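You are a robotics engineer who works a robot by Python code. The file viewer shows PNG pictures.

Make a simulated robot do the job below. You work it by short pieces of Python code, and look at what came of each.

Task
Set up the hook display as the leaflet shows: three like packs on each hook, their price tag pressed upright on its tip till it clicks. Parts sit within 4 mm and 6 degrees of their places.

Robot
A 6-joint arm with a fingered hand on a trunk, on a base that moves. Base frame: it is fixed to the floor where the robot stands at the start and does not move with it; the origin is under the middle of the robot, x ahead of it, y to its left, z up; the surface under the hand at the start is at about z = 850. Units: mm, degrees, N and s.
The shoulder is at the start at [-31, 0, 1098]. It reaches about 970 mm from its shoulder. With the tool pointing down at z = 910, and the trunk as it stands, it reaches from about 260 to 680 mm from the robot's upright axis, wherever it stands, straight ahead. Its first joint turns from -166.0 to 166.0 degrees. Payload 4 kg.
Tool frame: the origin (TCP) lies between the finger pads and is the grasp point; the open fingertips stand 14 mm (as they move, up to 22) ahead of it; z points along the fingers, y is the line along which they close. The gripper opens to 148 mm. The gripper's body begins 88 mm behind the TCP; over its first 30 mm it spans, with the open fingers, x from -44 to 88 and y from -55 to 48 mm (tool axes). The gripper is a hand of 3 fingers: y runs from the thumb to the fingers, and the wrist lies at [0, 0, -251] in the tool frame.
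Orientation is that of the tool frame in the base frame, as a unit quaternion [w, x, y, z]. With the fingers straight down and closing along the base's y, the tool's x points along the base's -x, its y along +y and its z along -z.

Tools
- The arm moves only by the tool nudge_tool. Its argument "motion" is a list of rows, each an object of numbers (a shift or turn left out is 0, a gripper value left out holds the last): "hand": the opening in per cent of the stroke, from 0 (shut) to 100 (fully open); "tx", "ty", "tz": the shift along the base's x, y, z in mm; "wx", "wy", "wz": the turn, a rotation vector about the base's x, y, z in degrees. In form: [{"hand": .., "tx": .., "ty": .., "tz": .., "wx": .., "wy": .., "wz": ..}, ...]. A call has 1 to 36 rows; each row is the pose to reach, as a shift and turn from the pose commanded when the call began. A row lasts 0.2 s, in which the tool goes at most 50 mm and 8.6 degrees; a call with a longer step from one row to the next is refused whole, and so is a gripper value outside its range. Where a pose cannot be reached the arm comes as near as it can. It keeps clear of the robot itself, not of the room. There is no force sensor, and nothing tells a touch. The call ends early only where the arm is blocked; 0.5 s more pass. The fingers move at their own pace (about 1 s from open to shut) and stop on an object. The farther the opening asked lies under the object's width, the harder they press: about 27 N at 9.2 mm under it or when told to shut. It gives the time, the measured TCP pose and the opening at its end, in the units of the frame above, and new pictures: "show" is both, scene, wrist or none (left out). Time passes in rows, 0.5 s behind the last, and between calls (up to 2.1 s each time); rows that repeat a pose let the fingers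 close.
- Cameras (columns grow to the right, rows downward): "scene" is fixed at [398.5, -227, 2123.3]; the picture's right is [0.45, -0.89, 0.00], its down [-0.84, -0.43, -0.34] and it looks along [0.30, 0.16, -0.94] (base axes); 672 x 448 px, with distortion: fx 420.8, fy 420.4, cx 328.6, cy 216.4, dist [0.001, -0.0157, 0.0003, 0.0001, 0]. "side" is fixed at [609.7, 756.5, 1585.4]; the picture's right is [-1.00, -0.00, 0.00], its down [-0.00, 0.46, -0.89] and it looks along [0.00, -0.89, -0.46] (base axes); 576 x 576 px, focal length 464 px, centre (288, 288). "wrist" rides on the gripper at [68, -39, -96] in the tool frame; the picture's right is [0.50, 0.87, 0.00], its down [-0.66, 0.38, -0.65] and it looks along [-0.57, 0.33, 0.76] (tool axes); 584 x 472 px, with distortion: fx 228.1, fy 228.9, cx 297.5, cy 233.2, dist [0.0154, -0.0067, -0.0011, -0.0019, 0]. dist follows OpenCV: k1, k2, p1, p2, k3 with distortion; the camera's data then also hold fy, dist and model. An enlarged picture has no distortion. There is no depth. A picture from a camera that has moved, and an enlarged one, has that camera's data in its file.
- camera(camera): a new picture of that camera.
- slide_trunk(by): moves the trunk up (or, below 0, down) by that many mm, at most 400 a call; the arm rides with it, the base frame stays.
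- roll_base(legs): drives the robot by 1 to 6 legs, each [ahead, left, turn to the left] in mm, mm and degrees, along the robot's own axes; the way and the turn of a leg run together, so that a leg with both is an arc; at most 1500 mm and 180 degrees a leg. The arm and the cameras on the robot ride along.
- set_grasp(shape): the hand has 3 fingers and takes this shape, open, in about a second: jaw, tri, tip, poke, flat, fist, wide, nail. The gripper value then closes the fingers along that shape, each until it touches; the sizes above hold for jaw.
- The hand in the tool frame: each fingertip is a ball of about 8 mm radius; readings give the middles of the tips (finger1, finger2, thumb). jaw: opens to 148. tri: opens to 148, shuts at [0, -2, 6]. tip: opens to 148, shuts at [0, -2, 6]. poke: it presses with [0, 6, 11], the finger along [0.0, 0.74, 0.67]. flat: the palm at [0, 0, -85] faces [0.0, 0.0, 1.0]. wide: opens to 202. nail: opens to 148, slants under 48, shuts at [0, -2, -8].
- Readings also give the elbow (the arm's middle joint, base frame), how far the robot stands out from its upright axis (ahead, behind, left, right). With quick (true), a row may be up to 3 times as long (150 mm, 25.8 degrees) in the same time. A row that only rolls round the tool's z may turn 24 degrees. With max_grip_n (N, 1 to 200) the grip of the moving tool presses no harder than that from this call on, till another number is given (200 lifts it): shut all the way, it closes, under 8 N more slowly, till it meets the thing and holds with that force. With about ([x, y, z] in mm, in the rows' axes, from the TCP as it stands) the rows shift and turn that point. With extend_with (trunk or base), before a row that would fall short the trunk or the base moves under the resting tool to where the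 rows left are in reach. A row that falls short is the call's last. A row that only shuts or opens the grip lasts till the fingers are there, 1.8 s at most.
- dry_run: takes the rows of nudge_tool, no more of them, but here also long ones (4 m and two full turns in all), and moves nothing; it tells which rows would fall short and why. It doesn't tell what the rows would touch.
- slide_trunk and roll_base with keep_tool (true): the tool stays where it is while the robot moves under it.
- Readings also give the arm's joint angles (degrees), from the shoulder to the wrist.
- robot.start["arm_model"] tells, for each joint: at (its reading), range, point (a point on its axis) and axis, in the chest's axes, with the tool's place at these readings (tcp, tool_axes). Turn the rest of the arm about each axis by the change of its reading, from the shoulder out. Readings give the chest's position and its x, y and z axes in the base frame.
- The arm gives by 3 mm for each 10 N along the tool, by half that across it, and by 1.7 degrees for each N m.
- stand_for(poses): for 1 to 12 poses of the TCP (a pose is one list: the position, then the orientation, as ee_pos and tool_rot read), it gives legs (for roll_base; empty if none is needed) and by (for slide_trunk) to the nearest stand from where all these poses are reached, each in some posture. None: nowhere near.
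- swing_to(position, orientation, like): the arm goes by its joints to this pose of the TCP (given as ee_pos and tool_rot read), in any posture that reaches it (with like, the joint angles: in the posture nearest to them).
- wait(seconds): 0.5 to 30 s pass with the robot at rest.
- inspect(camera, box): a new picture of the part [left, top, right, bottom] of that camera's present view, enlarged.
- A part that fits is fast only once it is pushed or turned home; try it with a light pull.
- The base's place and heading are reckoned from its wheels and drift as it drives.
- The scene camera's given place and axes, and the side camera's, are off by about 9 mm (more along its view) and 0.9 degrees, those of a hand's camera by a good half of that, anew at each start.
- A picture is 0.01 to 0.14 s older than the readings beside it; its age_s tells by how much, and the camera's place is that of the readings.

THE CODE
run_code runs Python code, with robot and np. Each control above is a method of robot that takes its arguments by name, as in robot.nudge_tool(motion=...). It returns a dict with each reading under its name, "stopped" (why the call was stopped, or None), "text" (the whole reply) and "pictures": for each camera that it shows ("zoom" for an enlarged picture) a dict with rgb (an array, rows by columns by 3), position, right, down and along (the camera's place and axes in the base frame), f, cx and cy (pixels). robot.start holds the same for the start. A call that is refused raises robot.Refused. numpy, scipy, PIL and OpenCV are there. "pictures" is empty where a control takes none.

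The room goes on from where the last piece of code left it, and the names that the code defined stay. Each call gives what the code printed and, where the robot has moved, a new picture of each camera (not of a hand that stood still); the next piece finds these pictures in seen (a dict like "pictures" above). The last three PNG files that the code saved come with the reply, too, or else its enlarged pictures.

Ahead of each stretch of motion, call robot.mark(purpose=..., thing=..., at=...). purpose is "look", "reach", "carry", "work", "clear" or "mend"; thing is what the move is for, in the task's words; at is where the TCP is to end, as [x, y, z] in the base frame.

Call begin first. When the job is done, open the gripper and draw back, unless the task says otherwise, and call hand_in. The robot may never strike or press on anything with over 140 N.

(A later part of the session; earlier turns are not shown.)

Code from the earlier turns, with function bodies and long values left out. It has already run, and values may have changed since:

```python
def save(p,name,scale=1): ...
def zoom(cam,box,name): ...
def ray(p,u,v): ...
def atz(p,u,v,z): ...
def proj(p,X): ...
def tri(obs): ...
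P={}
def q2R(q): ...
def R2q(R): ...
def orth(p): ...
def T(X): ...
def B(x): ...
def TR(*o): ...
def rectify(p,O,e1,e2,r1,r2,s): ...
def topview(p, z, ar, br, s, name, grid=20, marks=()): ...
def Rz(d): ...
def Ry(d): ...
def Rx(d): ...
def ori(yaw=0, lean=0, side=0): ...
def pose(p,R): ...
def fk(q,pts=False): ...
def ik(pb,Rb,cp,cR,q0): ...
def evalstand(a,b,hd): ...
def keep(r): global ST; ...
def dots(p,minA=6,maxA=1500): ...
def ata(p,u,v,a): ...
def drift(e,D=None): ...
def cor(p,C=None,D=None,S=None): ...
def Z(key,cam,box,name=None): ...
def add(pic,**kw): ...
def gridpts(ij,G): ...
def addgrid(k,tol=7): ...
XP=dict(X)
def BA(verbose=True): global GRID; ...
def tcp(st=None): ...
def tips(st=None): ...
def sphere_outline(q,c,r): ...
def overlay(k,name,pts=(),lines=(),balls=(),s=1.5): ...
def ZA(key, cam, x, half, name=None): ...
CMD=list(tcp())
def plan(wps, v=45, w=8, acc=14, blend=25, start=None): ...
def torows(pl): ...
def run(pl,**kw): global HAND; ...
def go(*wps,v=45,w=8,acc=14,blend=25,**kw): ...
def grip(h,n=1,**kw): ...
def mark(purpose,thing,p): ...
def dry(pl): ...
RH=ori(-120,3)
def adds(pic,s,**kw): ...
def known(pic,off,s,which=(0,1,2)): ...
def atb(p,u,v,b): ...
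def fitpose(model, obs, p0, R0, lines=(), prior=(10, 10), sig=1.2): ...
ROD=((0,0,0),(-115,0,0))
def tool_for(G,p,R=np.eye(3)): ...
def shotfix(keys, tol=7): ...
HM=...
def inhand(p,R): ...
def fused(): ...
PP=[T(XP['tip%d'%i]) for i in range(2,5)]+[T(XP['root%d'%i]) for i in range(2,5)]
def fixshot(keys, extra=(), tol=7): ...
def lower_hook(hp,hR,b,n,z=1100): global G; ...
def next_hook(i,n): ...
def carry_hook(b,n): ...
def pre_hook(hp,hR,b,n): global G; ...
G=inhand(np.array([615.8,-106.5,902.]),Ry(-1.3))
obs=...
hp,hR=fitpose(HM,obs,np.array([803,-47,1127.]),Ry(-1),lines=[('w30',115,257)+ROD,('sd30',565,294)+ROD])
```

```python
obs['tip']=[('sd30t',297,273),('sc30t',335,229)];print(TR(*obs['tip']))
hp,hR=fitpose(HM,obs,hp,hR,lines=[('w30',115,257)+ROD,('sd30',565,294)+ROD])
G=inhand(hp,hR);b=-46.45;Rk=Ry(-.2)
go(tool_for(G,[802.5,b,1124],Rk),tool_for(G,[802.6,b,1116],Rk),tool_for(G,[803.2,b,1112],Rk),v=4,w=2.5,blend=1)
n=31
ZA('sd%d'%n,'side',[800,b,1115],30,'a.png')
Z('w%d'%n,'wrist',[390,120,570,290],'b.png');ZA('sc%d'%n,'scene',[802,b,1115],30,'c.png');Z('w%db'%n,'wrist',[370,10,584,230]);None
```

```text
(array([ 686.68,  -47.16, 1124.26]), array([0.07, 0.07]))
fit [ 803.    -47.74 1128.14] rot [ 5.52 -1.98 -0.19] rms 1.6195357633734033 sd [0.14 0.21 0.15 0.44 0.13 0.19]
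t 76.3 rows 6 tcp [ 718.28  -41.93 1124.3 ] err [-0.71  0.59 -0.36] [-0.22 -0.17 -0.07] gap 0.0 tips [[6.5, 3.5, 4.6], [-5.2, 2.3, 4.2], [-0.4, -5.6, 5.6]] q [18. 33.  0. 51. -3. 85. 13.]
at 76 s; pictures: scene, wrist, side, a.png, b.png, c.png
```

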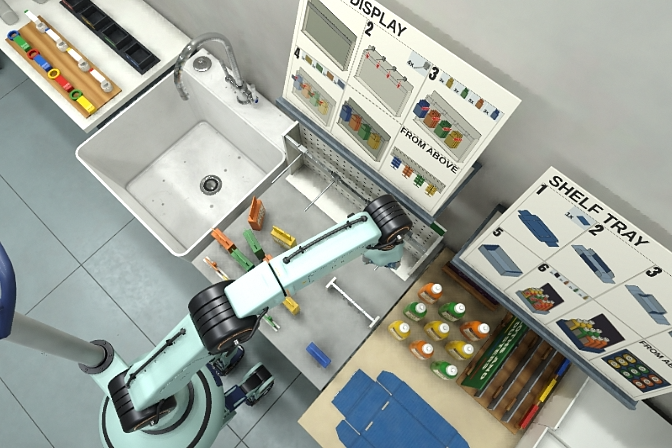

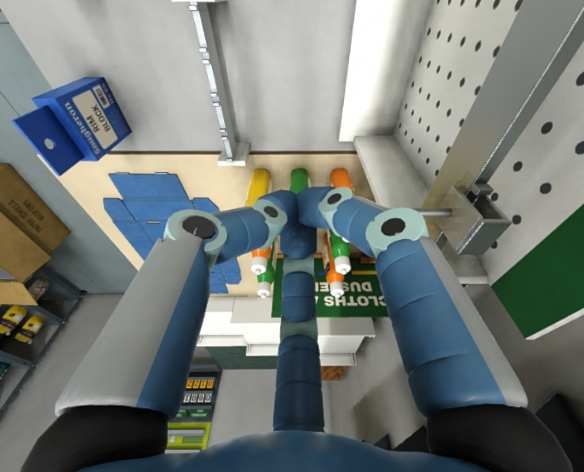

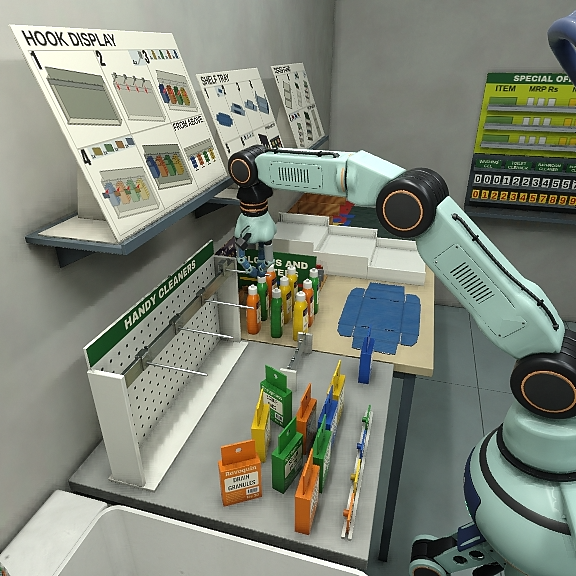

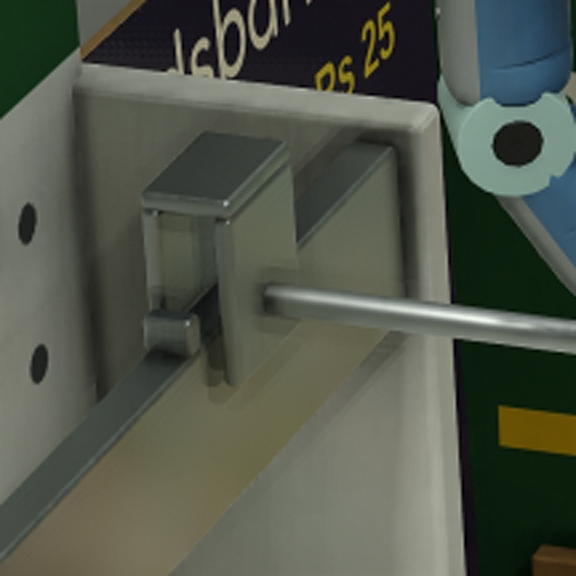

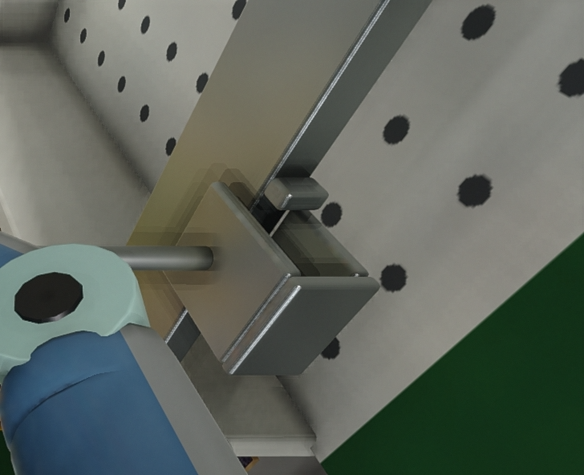

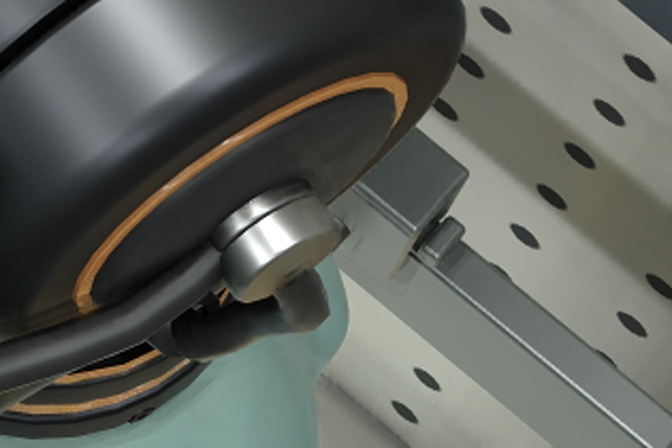

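```python
fixshot(['w31b'],[('w31',305,195,T(XP['p7']))])
obs=dict(root=[('sd31',267,299),('w31',210,258)],FL=[('sd31',228,204),('w31',300,286)],BL=[('sd31',144,194),('w31',379,286)],BR=[('sd31',206,132),('w31',299,374),('sc31',467,173)],FR=[('sd31',287,143),('w31',227,373),('sc31',415,227)],FLb=[('sd31',240,385),('w31',214,182)])
hp,hR=fitpose(HM,obs,np.array([803,-46.5,1111.]),Ry(-1),lines=[('w31',115,257)+ROD,('sd31',565,336)+ROD])
d=np.array([805.2-hp[0],b-hp[1],0]);print(d)
go((CMD[0]+d+[0,0,-.3],None),(CMD[0]+d+[0,0,1102-hp[2]],None),v=2.2,blend=.3)
n=32
ZA('sd%d'%n,'side',[800,b,1110],30,'a.png')
Z('w%d'%n,'wrist',[390,120,570,290],'b.png');ZA('sc%d'%n,'scene',[802,b,1110],30,'c.png');None
```

```text
w31b 35 [-0.95 -1.76]
shot [ 0.15  0.24 -0.61 -0.06 -0.09 -0.03] rms 0.6875158339492212
fit [ 803.42  -46.55 1113.37] rot [-0.16 -0.72 -0.39] rms 1.351671206429938 sd [0.11 0.16 0.11 0.43 0.28 0.37]
[1.78 0.1  0.  ]
t 77.8 rows 6 tcp [ 720.29  -41.69 1112.7 ] err [-0.49  0.73 -0.59] [-0.22 -0.17 -0.07] gap 0.0 tips [[6.5, 3.5, 4.6], [-5.2, 2.3, 4.2], [-0.4, -5.6, 5.6]] q [17. 33.  0. 53. -3. 84. 13.]
at 78 s; pictures: scene, wrist, side, a.png, b.png, c.png
```

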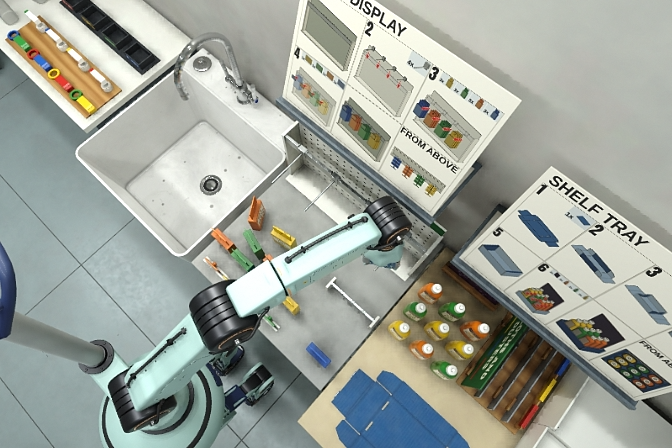

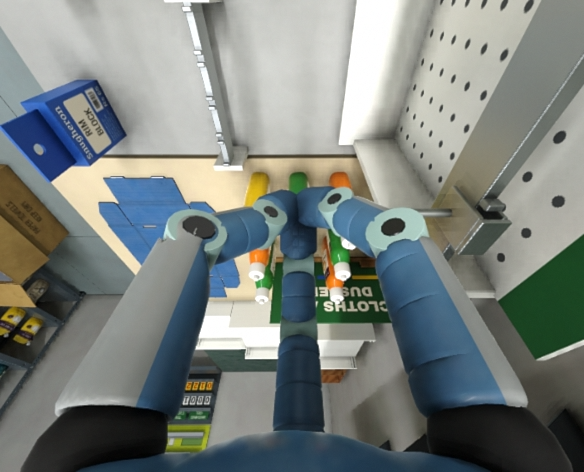

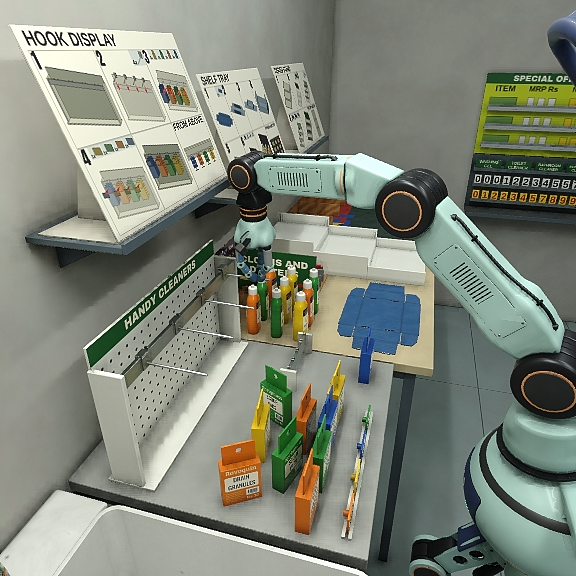

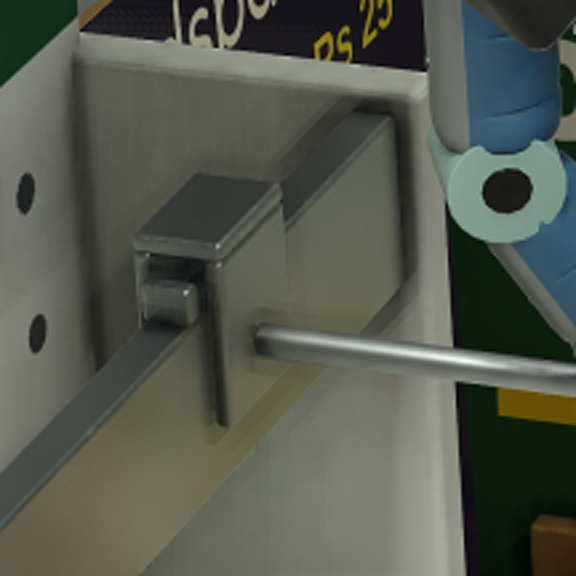

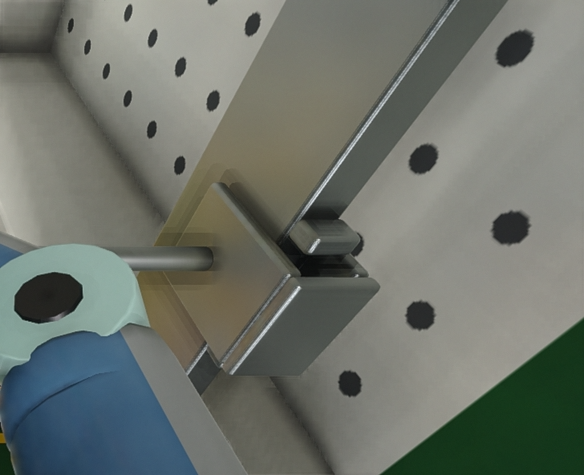

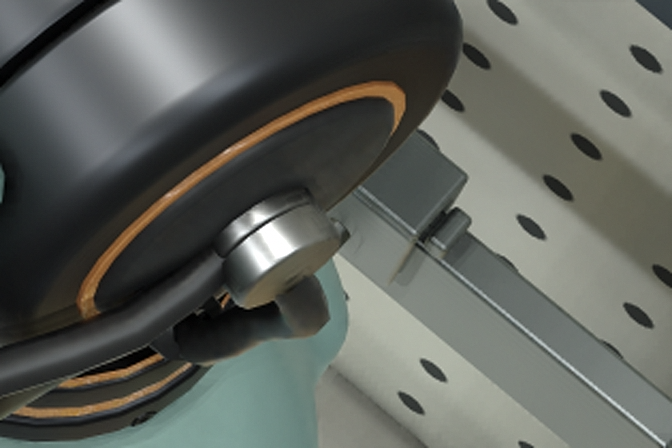

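```python
go((CMD[0]+[0,0,-11.2],None),v=3)
n=33
ZA('sd%d'%n,'side',[800,b,1105],30,'a.png')
Z('w%d'%n,'wrist',[390,120,570,290],'b.png');Z('w33c','wrist',[0,130,160,400],'c.png');None
```

```text
t 79.0 rows 4 tcp [ 719.99  -42.49 1104.4 ] err [-0.78 -0.08  2.31] [-0.15 -0.25  0.09] gap 0.0 tips [[6.5, 3.5, 4.6], [-5.2, 2.3, 4.2], [-0.4, -5.6, 5.6]] q [17. 33.  0. 54. -3. 82. 13.]
at 79 s; pictures: scene, wrist, side, a.png, b.png, c.png
```

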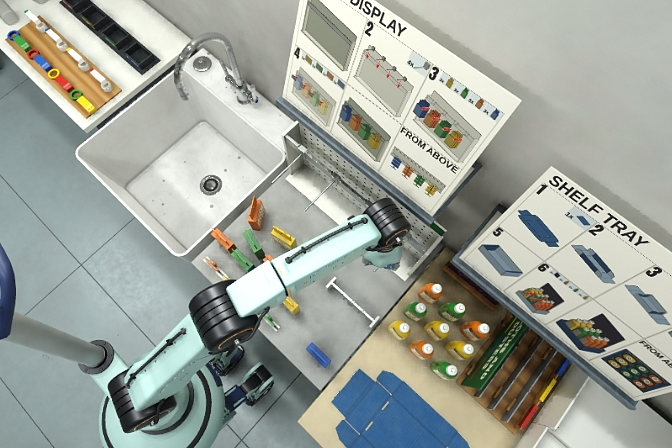

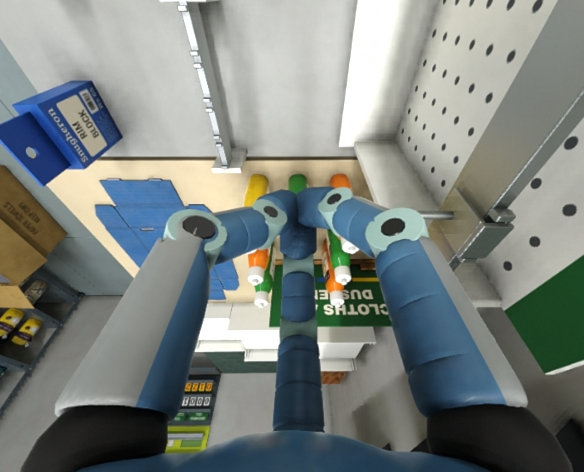

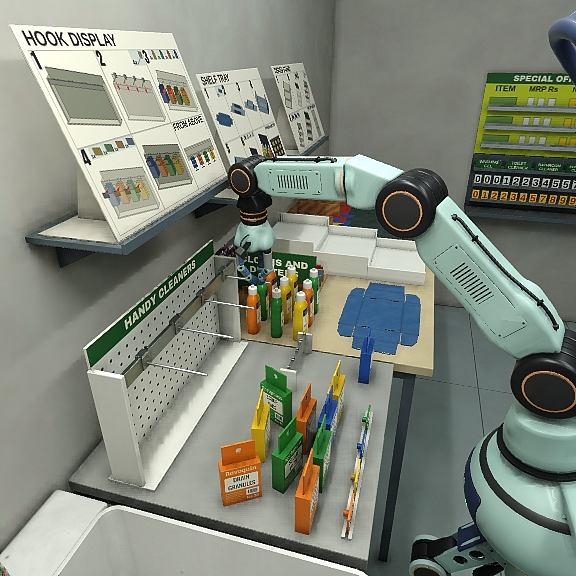

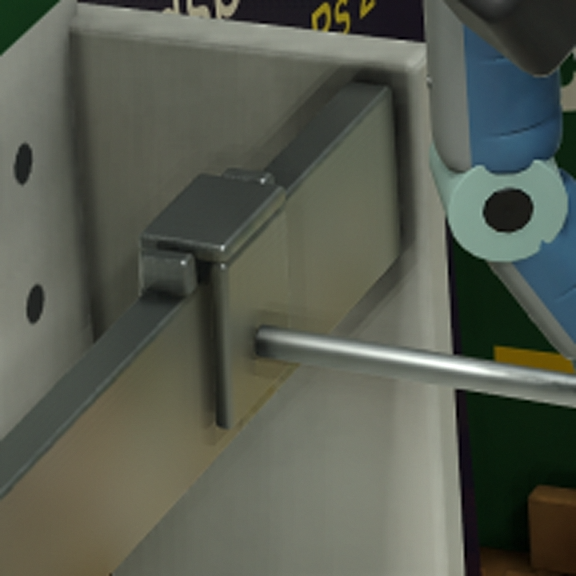

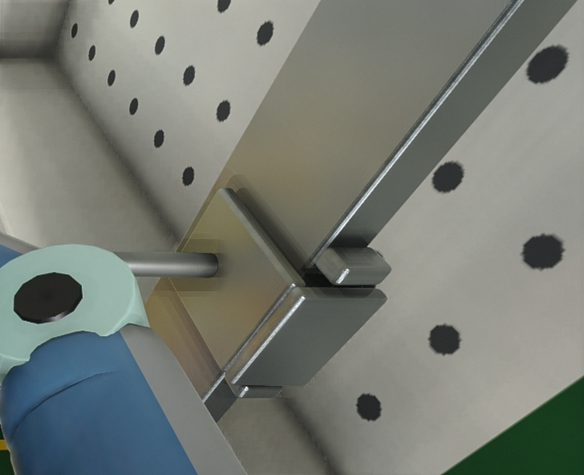

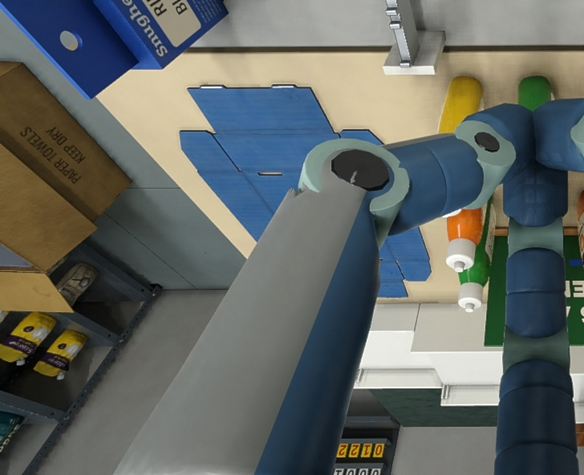

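```python
Z('w33b','wrist',[370,10,584,230]);fixshot(['w33b'],[('w33',363,267,T(XP['p7']))]);ZA('sc33','scene',[802,b,1105],30,'c.png')
obs=dict(root=[('sd33',259,341),('w33',215,265)],FL=[('sd33',224,249),('w33',306,297)],BL=[('sd33',143,237),('w33',385,297)],BR=[('sd33',200,175),('w33',304,385)],FR=[('sd33',284,189),('w33',233,384)],FLb=[('sd33',231,426),('w33',220,189)])
hp,hR=fitpose(HM,obs,np.array([805,-46.5,1096.]),Ry(-1),lines=[('w33',135,263)+ROD,('sd33',565,388)+ROD])
o32=dict(root=[('sd32',257,339)],FL=[('sd32',219,247)],BL=[('sd32',135,238)],BR=[('sd32',199,175),('sc32',467,175)],FR=[('sd32',279,186),('sc32',415,229)],FLb=[('sd32',232,426)])
fitpose(HM,o32,np.array([805,-46.5,1102.]),Ry(-1),lines=[('sd32',565,377)+ROD])
ZA('sd33t','side',[688,-46.5,1090],20,'a.png');ZA('sc33t','scene',[688,-46.5,1090],20,'b.png');None
```

```text
w33b 33 [-0.81 -2.45]
shot [ 0.09  0.94 -1.32 -0.08 -0.04 -0.08] rms 0.7963770064945563
fit [ 805.19  -46.44 1095.92] rot [ 0.28 -2.35  0.23] rms 1.4275938956929417 sd [0.21 0.29 0.19 0.42 0.32 0.5 ]
fit [ 805.32  -46.4  1101.16] rot [-0.38 -0.34 -0.34] rms 1.4208193095479411 sd [0.14 0.25 0.13 0.61 0.35 0.54]
at 79 s; pictures: c.png, a.png, b.png
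```

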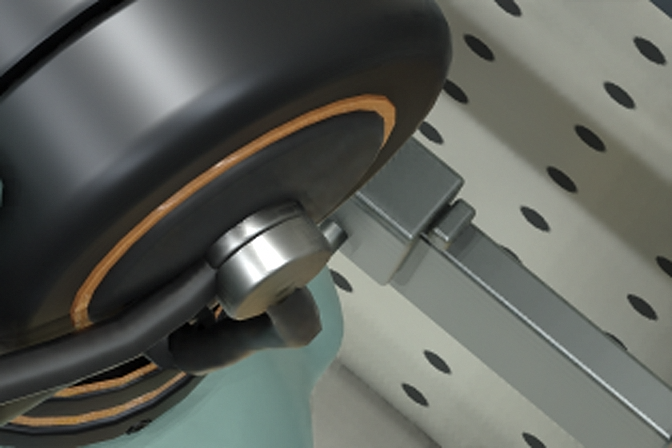

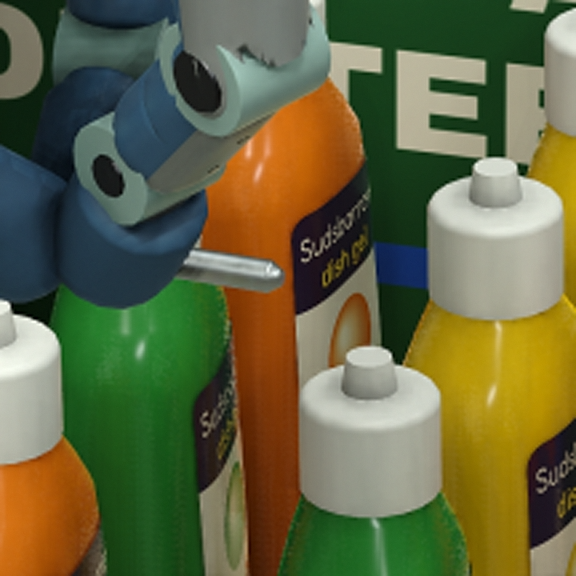

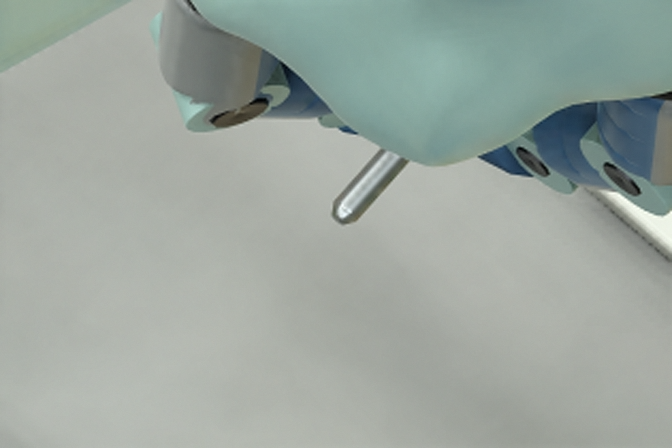

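```python
mark('mend','hook',CMD[0])
p=CMD[0].copy();R1=Ry(.5)@CMD[1]
go((p+[-.1,0,6.5],R1),v=3)
go((p+[-.1,0,1.2],R1),v=1.8)
n=34
ZA('sd%d'%n,'side',[800,b,1105],30,'a.png')
Z('w%d'%n,'wrist',[390,120,570,290],'b.png');None
```

```text
t 80.1 rows 3 tcp [ 720.38  -41.66 1106.5 ] err [-0.29  0.75 -2.09] [-0.37  0.09 -0.06] gap 0.0 tips [[6.5, 3.5, 4.6], [-4.6, 2.4, 4.7], [-0.4, -5.6, 5.6]] q [17. 34.  0. 52. -3. 84. 13.]
t 81.0 rows 3 tcp [ 719.4   -42.24 1102.2 ] err [-1.27  0.17 -1.09] [-0.16 -0.18  0.06] gap 0.0 tips [[6.5, 3.5, 4.6], [-4.6, 2.4, 4.7], [-0.4, -5.6, 5.6]] q [17. 34.  0. 54. -3. 83. 13.]
at 81 s; pictures: scene, wrist, side, a.png, b.png
```

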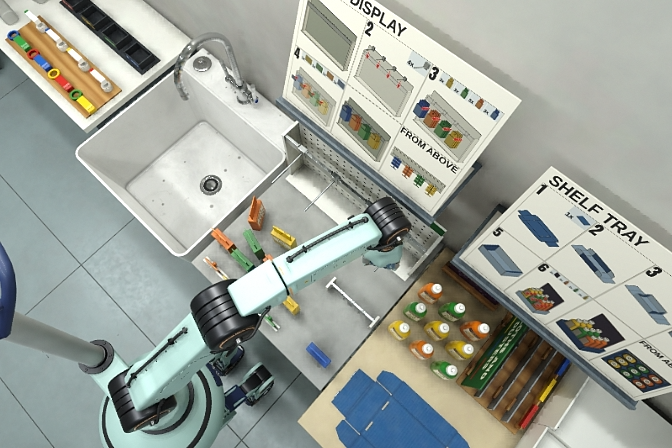

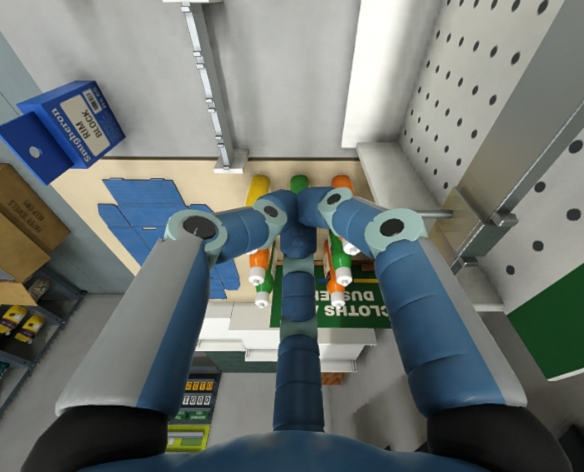

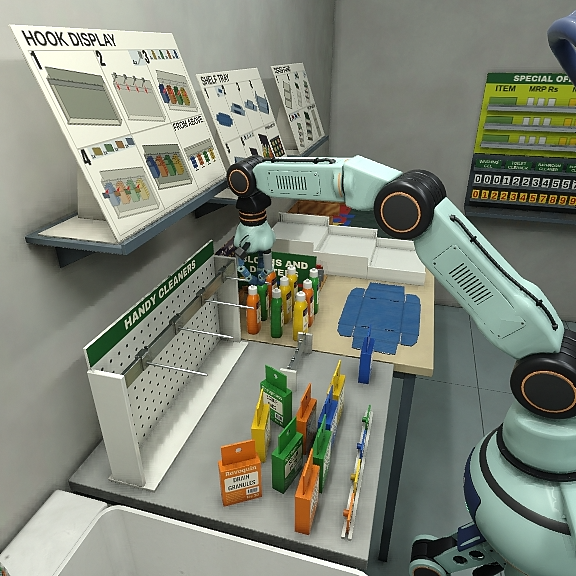

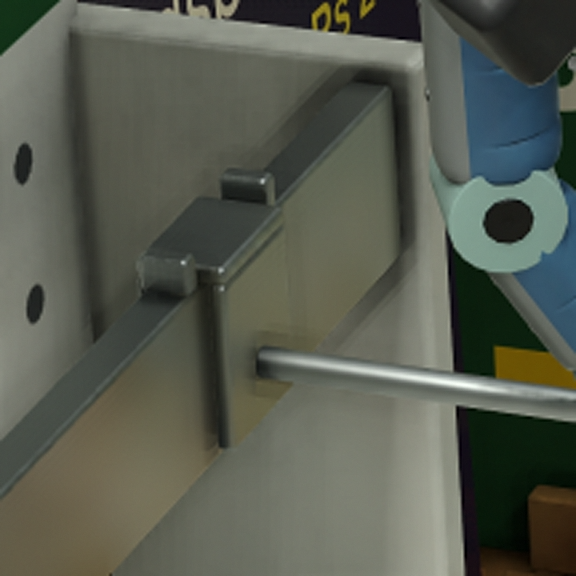

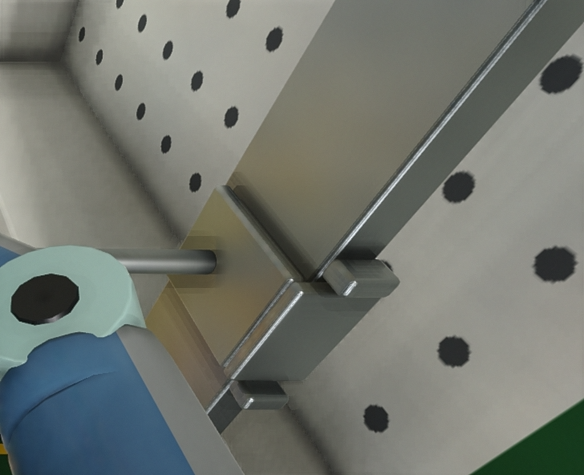

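```python
E=dict(O1=('sc_packs',(310,27),(289,107)),Y1=('sc_packs',(393,162),(470,204)),G1=('sc_packs',(491,301),(581,267)),G2=('sc_packs',(268,171),(314,247)),O2=('sc_packs',(359,290),(420,357)),O3=('sc_packs',(120,168),(188,229)),G3=('sc_packs',(210,264),(275,324)),B1=('sc_packs',(313,350),(377,413)),Y2=('sc_tags',(291,154),(341,204)),B2=('sc_tags',(404,349),(460,405)))
PK={}
for k,(pic,e1_,e2_) in E.items():
    x1,x2=[T(atz(cor(P[pic]),u+.5,v+.5,983)) for u,v in (e1_,e2_)]
    d=x1-x2;d*=np.sign(d[1]);PK[k]=[(x1+x2)/2,np.degrees(np.arctan2(-d[0],d[1]))];print(k,PK[k],np.linalg.norm(d))
def ends(k): c,y=PK[k];u=Rz(y)@[0,30,0];return [c+u,c-u]
mk=[tuple(e[:2]) for k in PK for e in ends(k)]
topview(P['sc_packs'],983,(470,670),(90,400),3.8,'a.png',marks=mk)
topview(P['sc_tags'],983,(420,560),(-120,220),3.5,'b.png',marks=mk)
overlay('sd_packs','c.png',pts=[e for k in PK for e in ends(k)]);None
```

```text
O1 [array([624.47, 350.41, 983.  ]), np.float64(-58.015646101972564)] 56.78348382286728
Y1 [array([625.73, 231.28, 983.  ]), np.float64(13.14471546372102)] 57.44570980788772
G1 [array([622.66, 136.37, 983.  ]), np.float64(63.77841922849621)] 59.99162196742756
G2 [array([553.42, 285.05, 983.  ]), np.float64(-14.873638487149998)] 59.79048252454132
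O2 [array([542.96, 186.39, 983.  ]), np.float64(-4.492030295912668)] 58.228458942299646
O3 [array([499.52, 354.34, 983.  ]), np.float64(1.467873200979705)] 61.87358486343487
G3 [array([494.4 , 267.47, 983.  ]), np.float64(0.7856316323237273)] 57.95108078595106
B1 [array([498.74, 180.81, 983.  ]), np.float64(-0.9944177640573655)] 56.97323904804443
Y2 [array([497.24,  94.  , 983.  ]), np.float64(-1.4299170317517171)] 56.28333794564682
B2 [array([450.44, -73.63, 983.  ]), np.float64(-0.911573887898826)] 58.20213068648509
at 81 s; pictures: a.png, b.png, c.png
```

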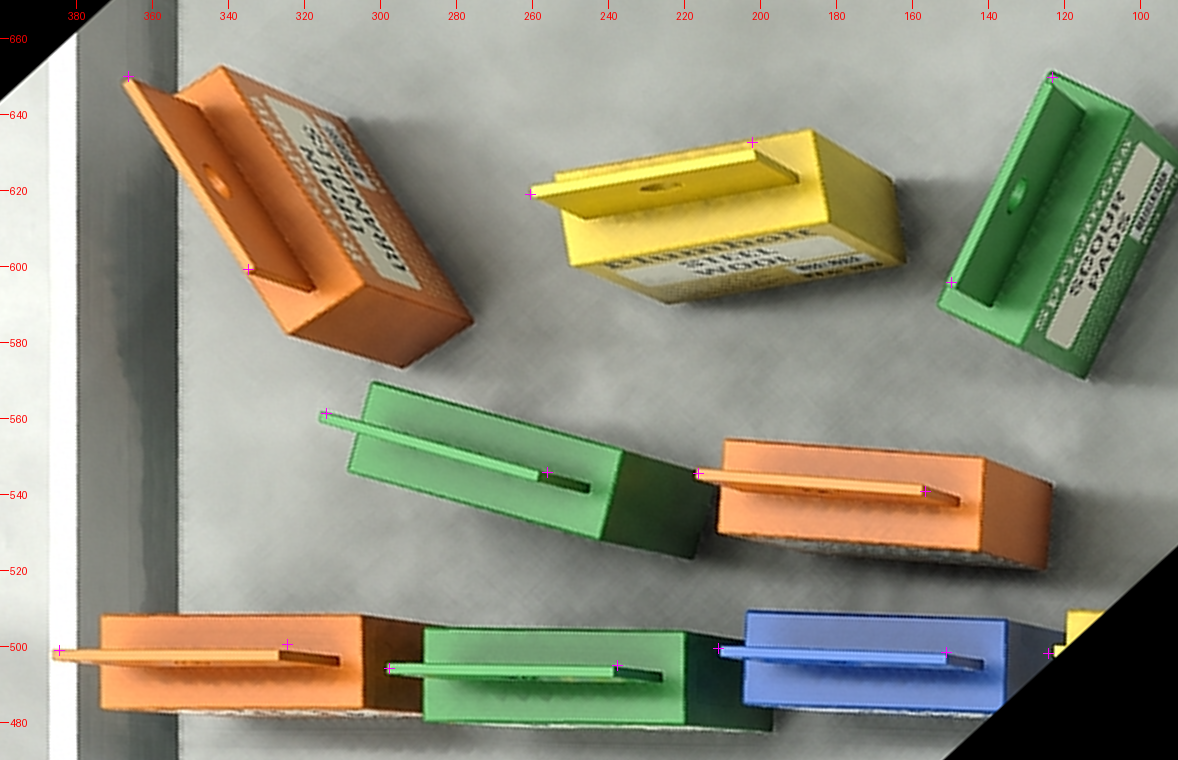

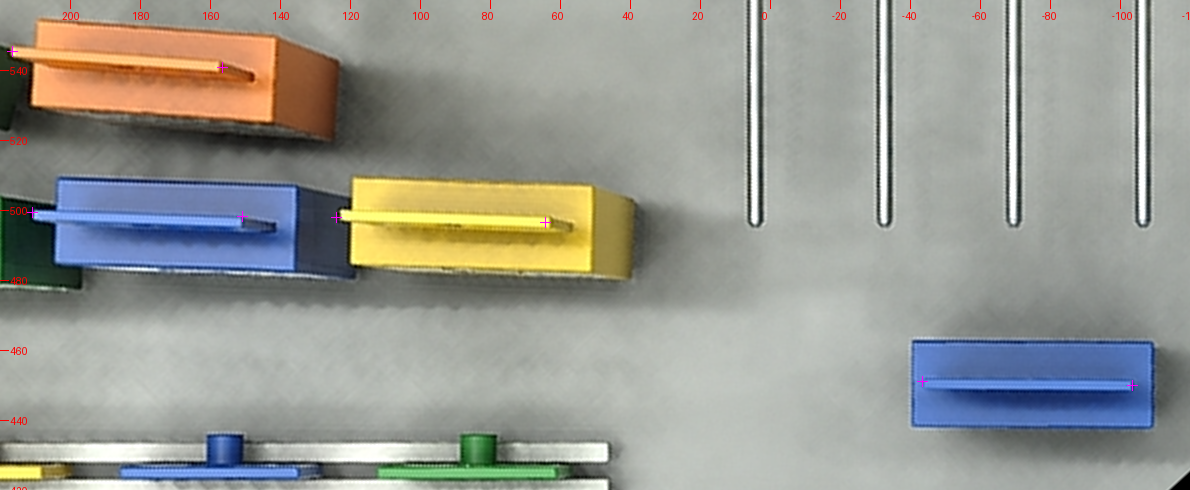

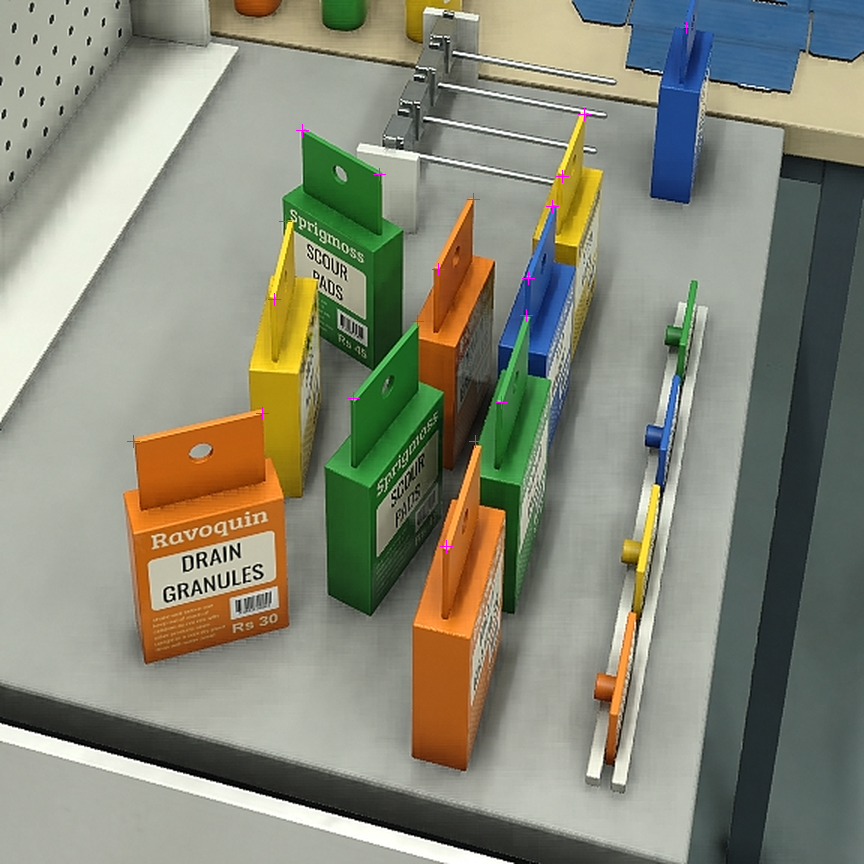

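```python
PK=dict(O1=(623.6,350.3,-57.3),Y1=(624.7,231,9.7),G1=(622.9,136.5,63.8),G2=(552.6,286.8,-15.7),O2=(542.9,187.1,-4),O3=(497.6,356.3,0),G3=(494,268.3,-.4),B1=(497.8,180.6,-1.8),Y2=(497.6,93,-1.9),B2=(450.3,-73.6,-.5))
OFFB=-17.;ZG=984.5
def pack_grasp(k,flip=0):
    a,b,y=PK[k];y=y+flip;return np.array([a,b,ZG])+Rz(y)@[3,OFFB,0],ori(-90+y)
mark('clear','hook',CMD[0]+[0,0,40])
grip(16,n=2)
p0=CMD[0].copy();p,R=pack_grasp('Y2')
mark('reach','yellow pack',p)
go((p0+[-3,0,35],None,16,20),(p+[30,-15,90],R,20),(p+[0,0,35],R,20),(p+[0,0,8],R,20,16),(p,R,20,5),blend=35)
fused()
ZA('sd35','side',[750,-46.5,1095],70,'a.png');ZA('sc35','scene',[750,-46.5,1095],55)
Z('w35','wrist',[190,110,410,290]);tp=tips();overlay('w35','b.png',balls=[(t,8) for t in tp],pts=[[497.6+.95,123,983],[497.6-.95,63,983],[496.1,93,968]])
ZA('sd35b','side',p+[0,15,0],60,'c.png');None
```

```text
t 82.2 rows 2 tcp [ 719.21  -42.29 1102.2 ] err [-1.46  0.12 -1.09] [-0.16 -0.18  0.06] gap 22.5 tips [[17.3, 9.6, 5.9], [-18.9, 10.3, 6.3], [-0.9, -20.1, 6.3]] q [17. 34.  0. 54. -3. 83. 13.]
t 85.3 rows 14 tcp [498.77  77.42 984.4 ] err [-1.26  1.51 -0.1 ] [-0.23 -0.11  0.13] gap 27.0 tips [[20.4, 11.3, 5.5], [-18.5, 10.7, 6.7], [-0.5, -22.3, 6.2]] q [ 12.   4.   0. 123.   2.  44. -12.]
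read-CMD [-1.26  1.51 -0.1 ] cam-CMD [1.03 1.1  1.55]
at 85 s; pictures: scene, wrist, side, a.png, b.png, c.png
```

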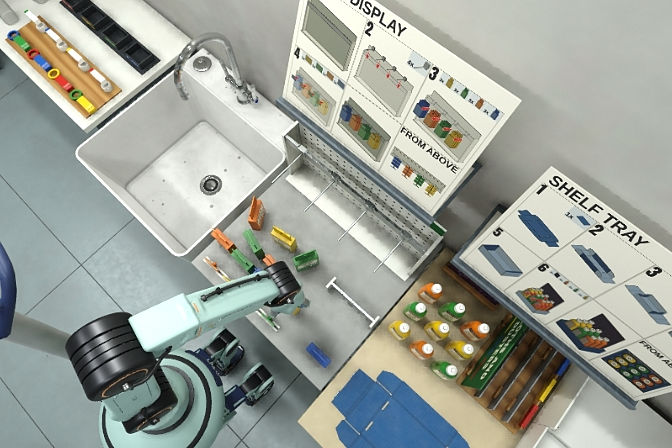

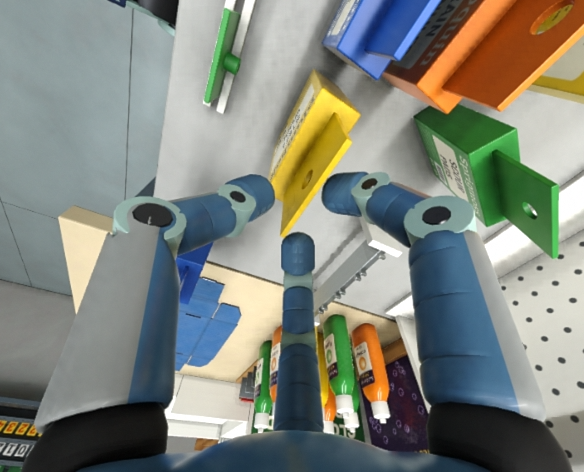

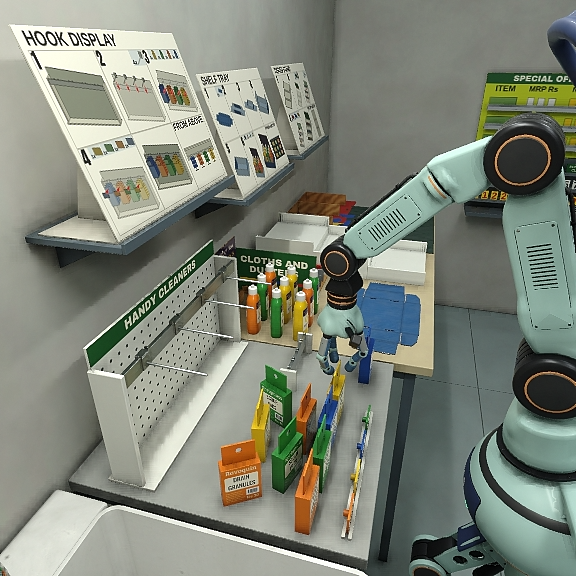

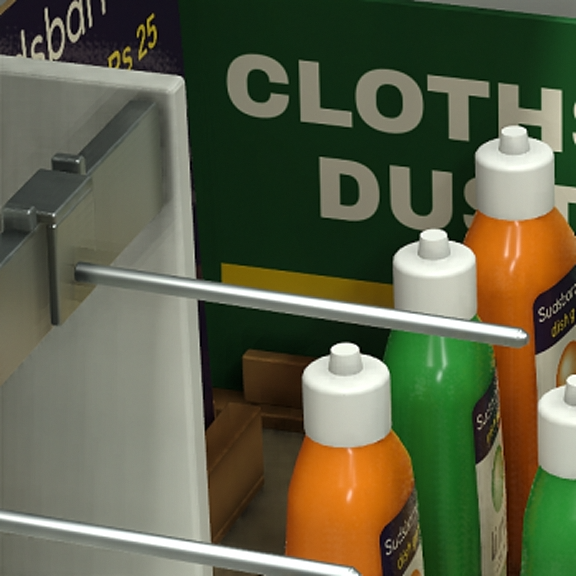

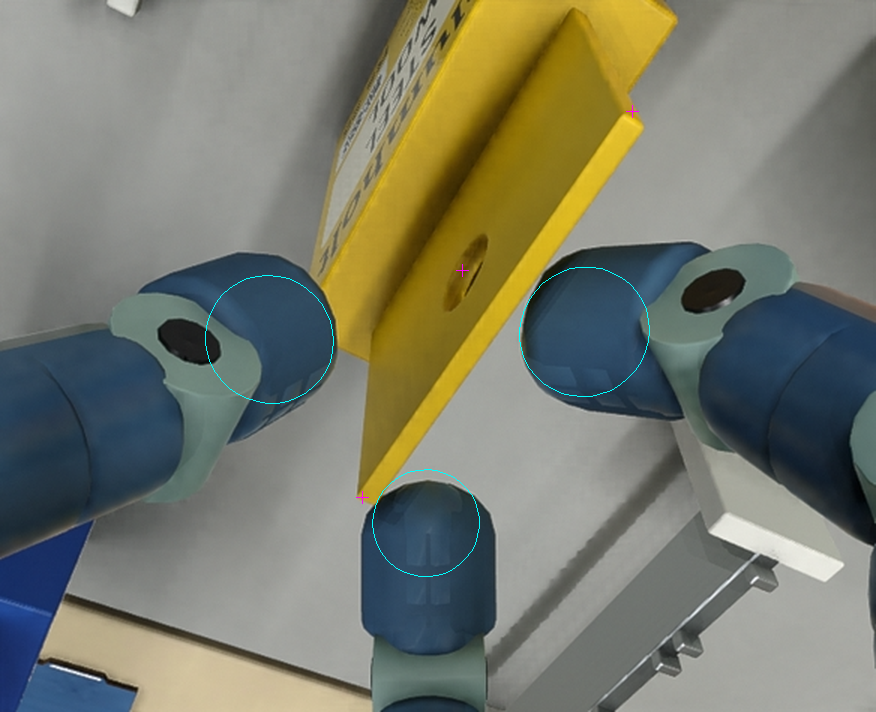

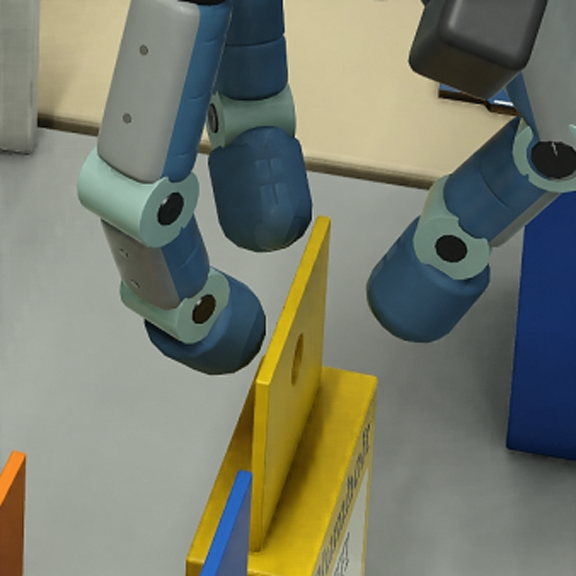

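```python
print('hook4 tip',TR(('sd35',526,338),('sc35',173,409)));save(P['sc35'],'c.png')
grip(0,n=3,max_grip_n=20)
Z('w36','wrist',[190,110,410,290],'b.png')
ZA('sd36','side',CMD[0]+[0,15,-10],60,'a.png');None
```

```text
hook4 tip (array([ 689.15,  -46.57, 1089.57]), array([0.12, 0.12]))
t 87.0 rows 3 tcp [498.84  78.68 984.3 ] err [-1.2   2.77 -0.2 ] [-0.23 -0.11  0.13] gap 0.3 tips [[6.0, 4.3, 4.9], [-5.2, 5.8, 4.8], [-0.4, -8.1, 5.8]] q [ 12.   4.   0. 123.   2.  44. -12.]
at 87 s; pictures: scene, wrist, side, c.png, b.png, a.png
```

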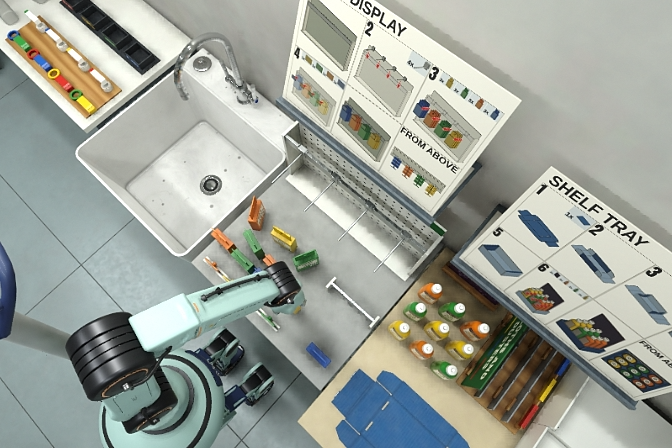

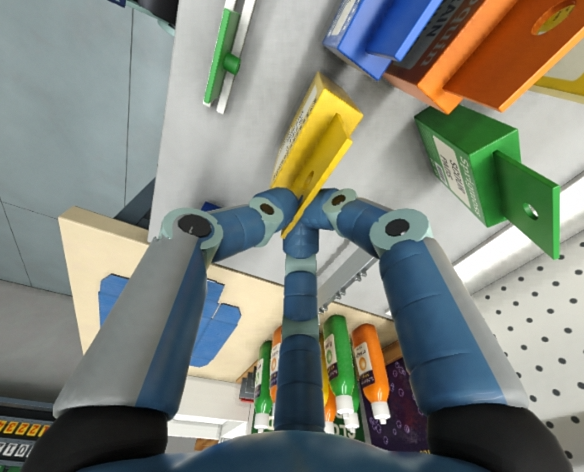

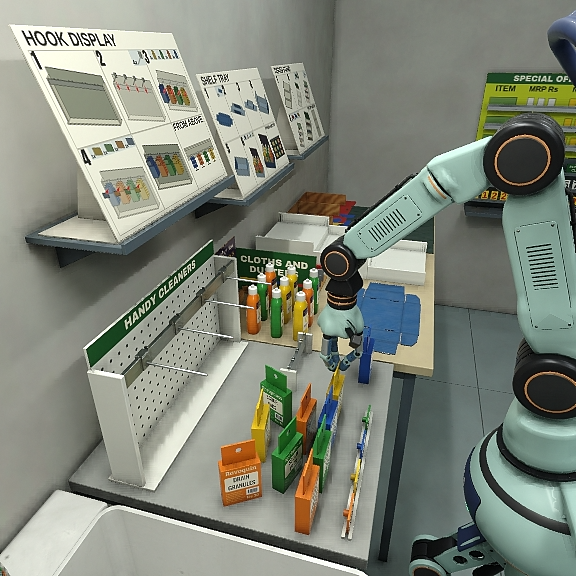

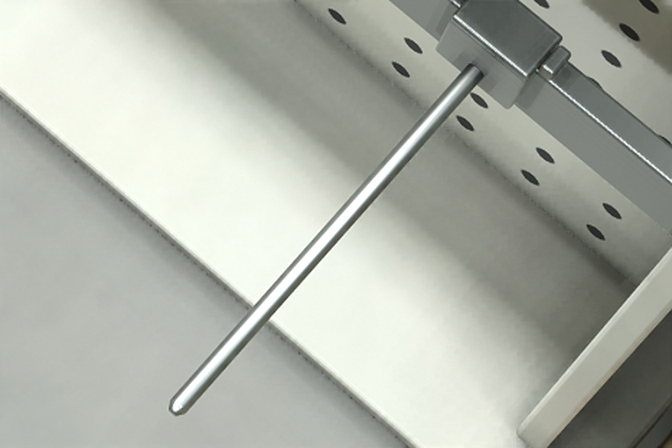

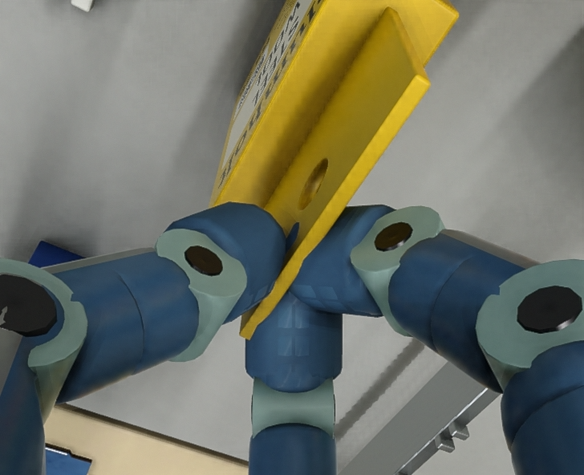

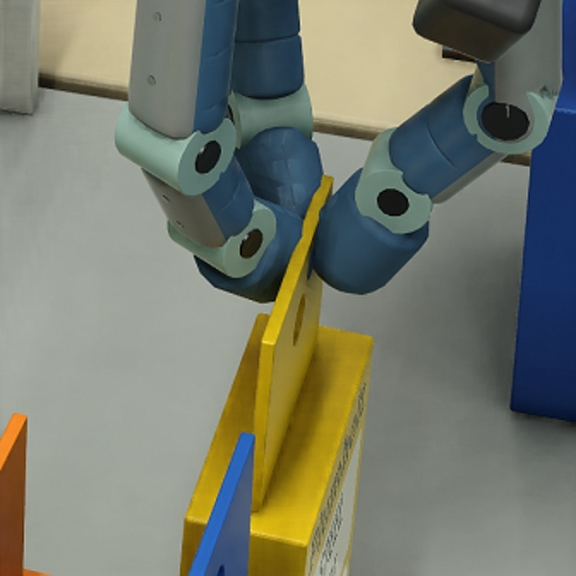

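```python
TIPS={'blue':np.array([689.4,313.7,1089.3]),'orange':np.array([689.4,193.3,1089.0]),'green':np.array([689.3,73.4,1089.0]),'yellow':np.array([689.2,-46.5,1089.3])}
ROOTZ=1091.55
def rodpt(c,a): t=TIPS[c];return np.array([a,t[1],t[2]+(ROOTZ-t[2])*(a-t[0])/115.6])
PA=[783.,753.,722.];LEAN=[15.,7.,2.]
PM=dict(hole=(0,0,0),holeF=(-1.5,0,0),TL=(0,29.8,15),TR=(0,-29.8,15),BFL=(-12.8,35.8,-25),BFR=(-12.8,-35.8,-25),BBL=(12.8,35.8,-25),BBR=(12.8,-35.8,-25),LFL=(-12.8,35.8,-117),LBL=(12.8,35.8,-117),tabFL=(-1.4,29.8,-25))
def carry_pack(k,c,slot,n,via=(),flip=0):
    global G
    a,b,y=PK[k];G=inhand(np.array([a,b,968.5])+Rz(y+flip)@[.6,0,0],Rz(y+flip))
    Rk=Ry(-LEAN[slot]);pt,Rt=tool_for(G,rodpt(c,678)+[0,0,1.0],Rk);p=CMD[0].copy()
    mark('carry',c+' pack',tool_for(G,rodpt(c,PA[slot]),Rk)[0])
    wp=[(p+[0,0,35],None,0,20)]+list(via)+[(pt+[-25,0,3],Rt,0),(pt,Rt,0,10)]
    go(*wp,v=38,w=7,acc=9,blend=35)
    look_pack(c,n)
def look_pack(c,n):
    h=CMD[0]+CMD[1]@G[0];Rk=CMD[1]@G[1]
    pts=[h+Rk@np.array(PM[k]) for k in PM]
    ZA('sd%d'%n,'side',h+[5,0,-10],42);overlay('sd%d'%n,'a.png',pts=pts+[TIPS[c]],s=1.5)
    Z('w%d'%n,'wrist',[235,85,415,255]);overlay('w%d'%n,'b.png',pts=pts+[TIPS[c]],s=1.5)
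    ZA('sc%d'%n,'scene',h+[5,0,0],42);overlay('sc%d'%n,'c.png',pts=pts+[TIPS[c]],s=1.5)
    Z('w%db'%n,'wrist',[370,130,584,420])
carry_pack('Y2','yellow',0,37,via=[(np.array([560,20,1080.]),None,0)])
```

```text
t 90.3 rows 14 tcp [ 675.59  -62.78 1105.  ] err [-0.58  0.72 -1.16] [-0.2  -0.03  0.21] gap 0.0 tips [[5.6, 2.8, 4.1], [-4.2, 3.4, 5.5], [-0.4, -4.7, 4.3]] q [ 26.  18.   0.  82.  12.  59. -30.]
at 90 s; pictures: scene, wrist, side, a.png, b.png, c.png
```

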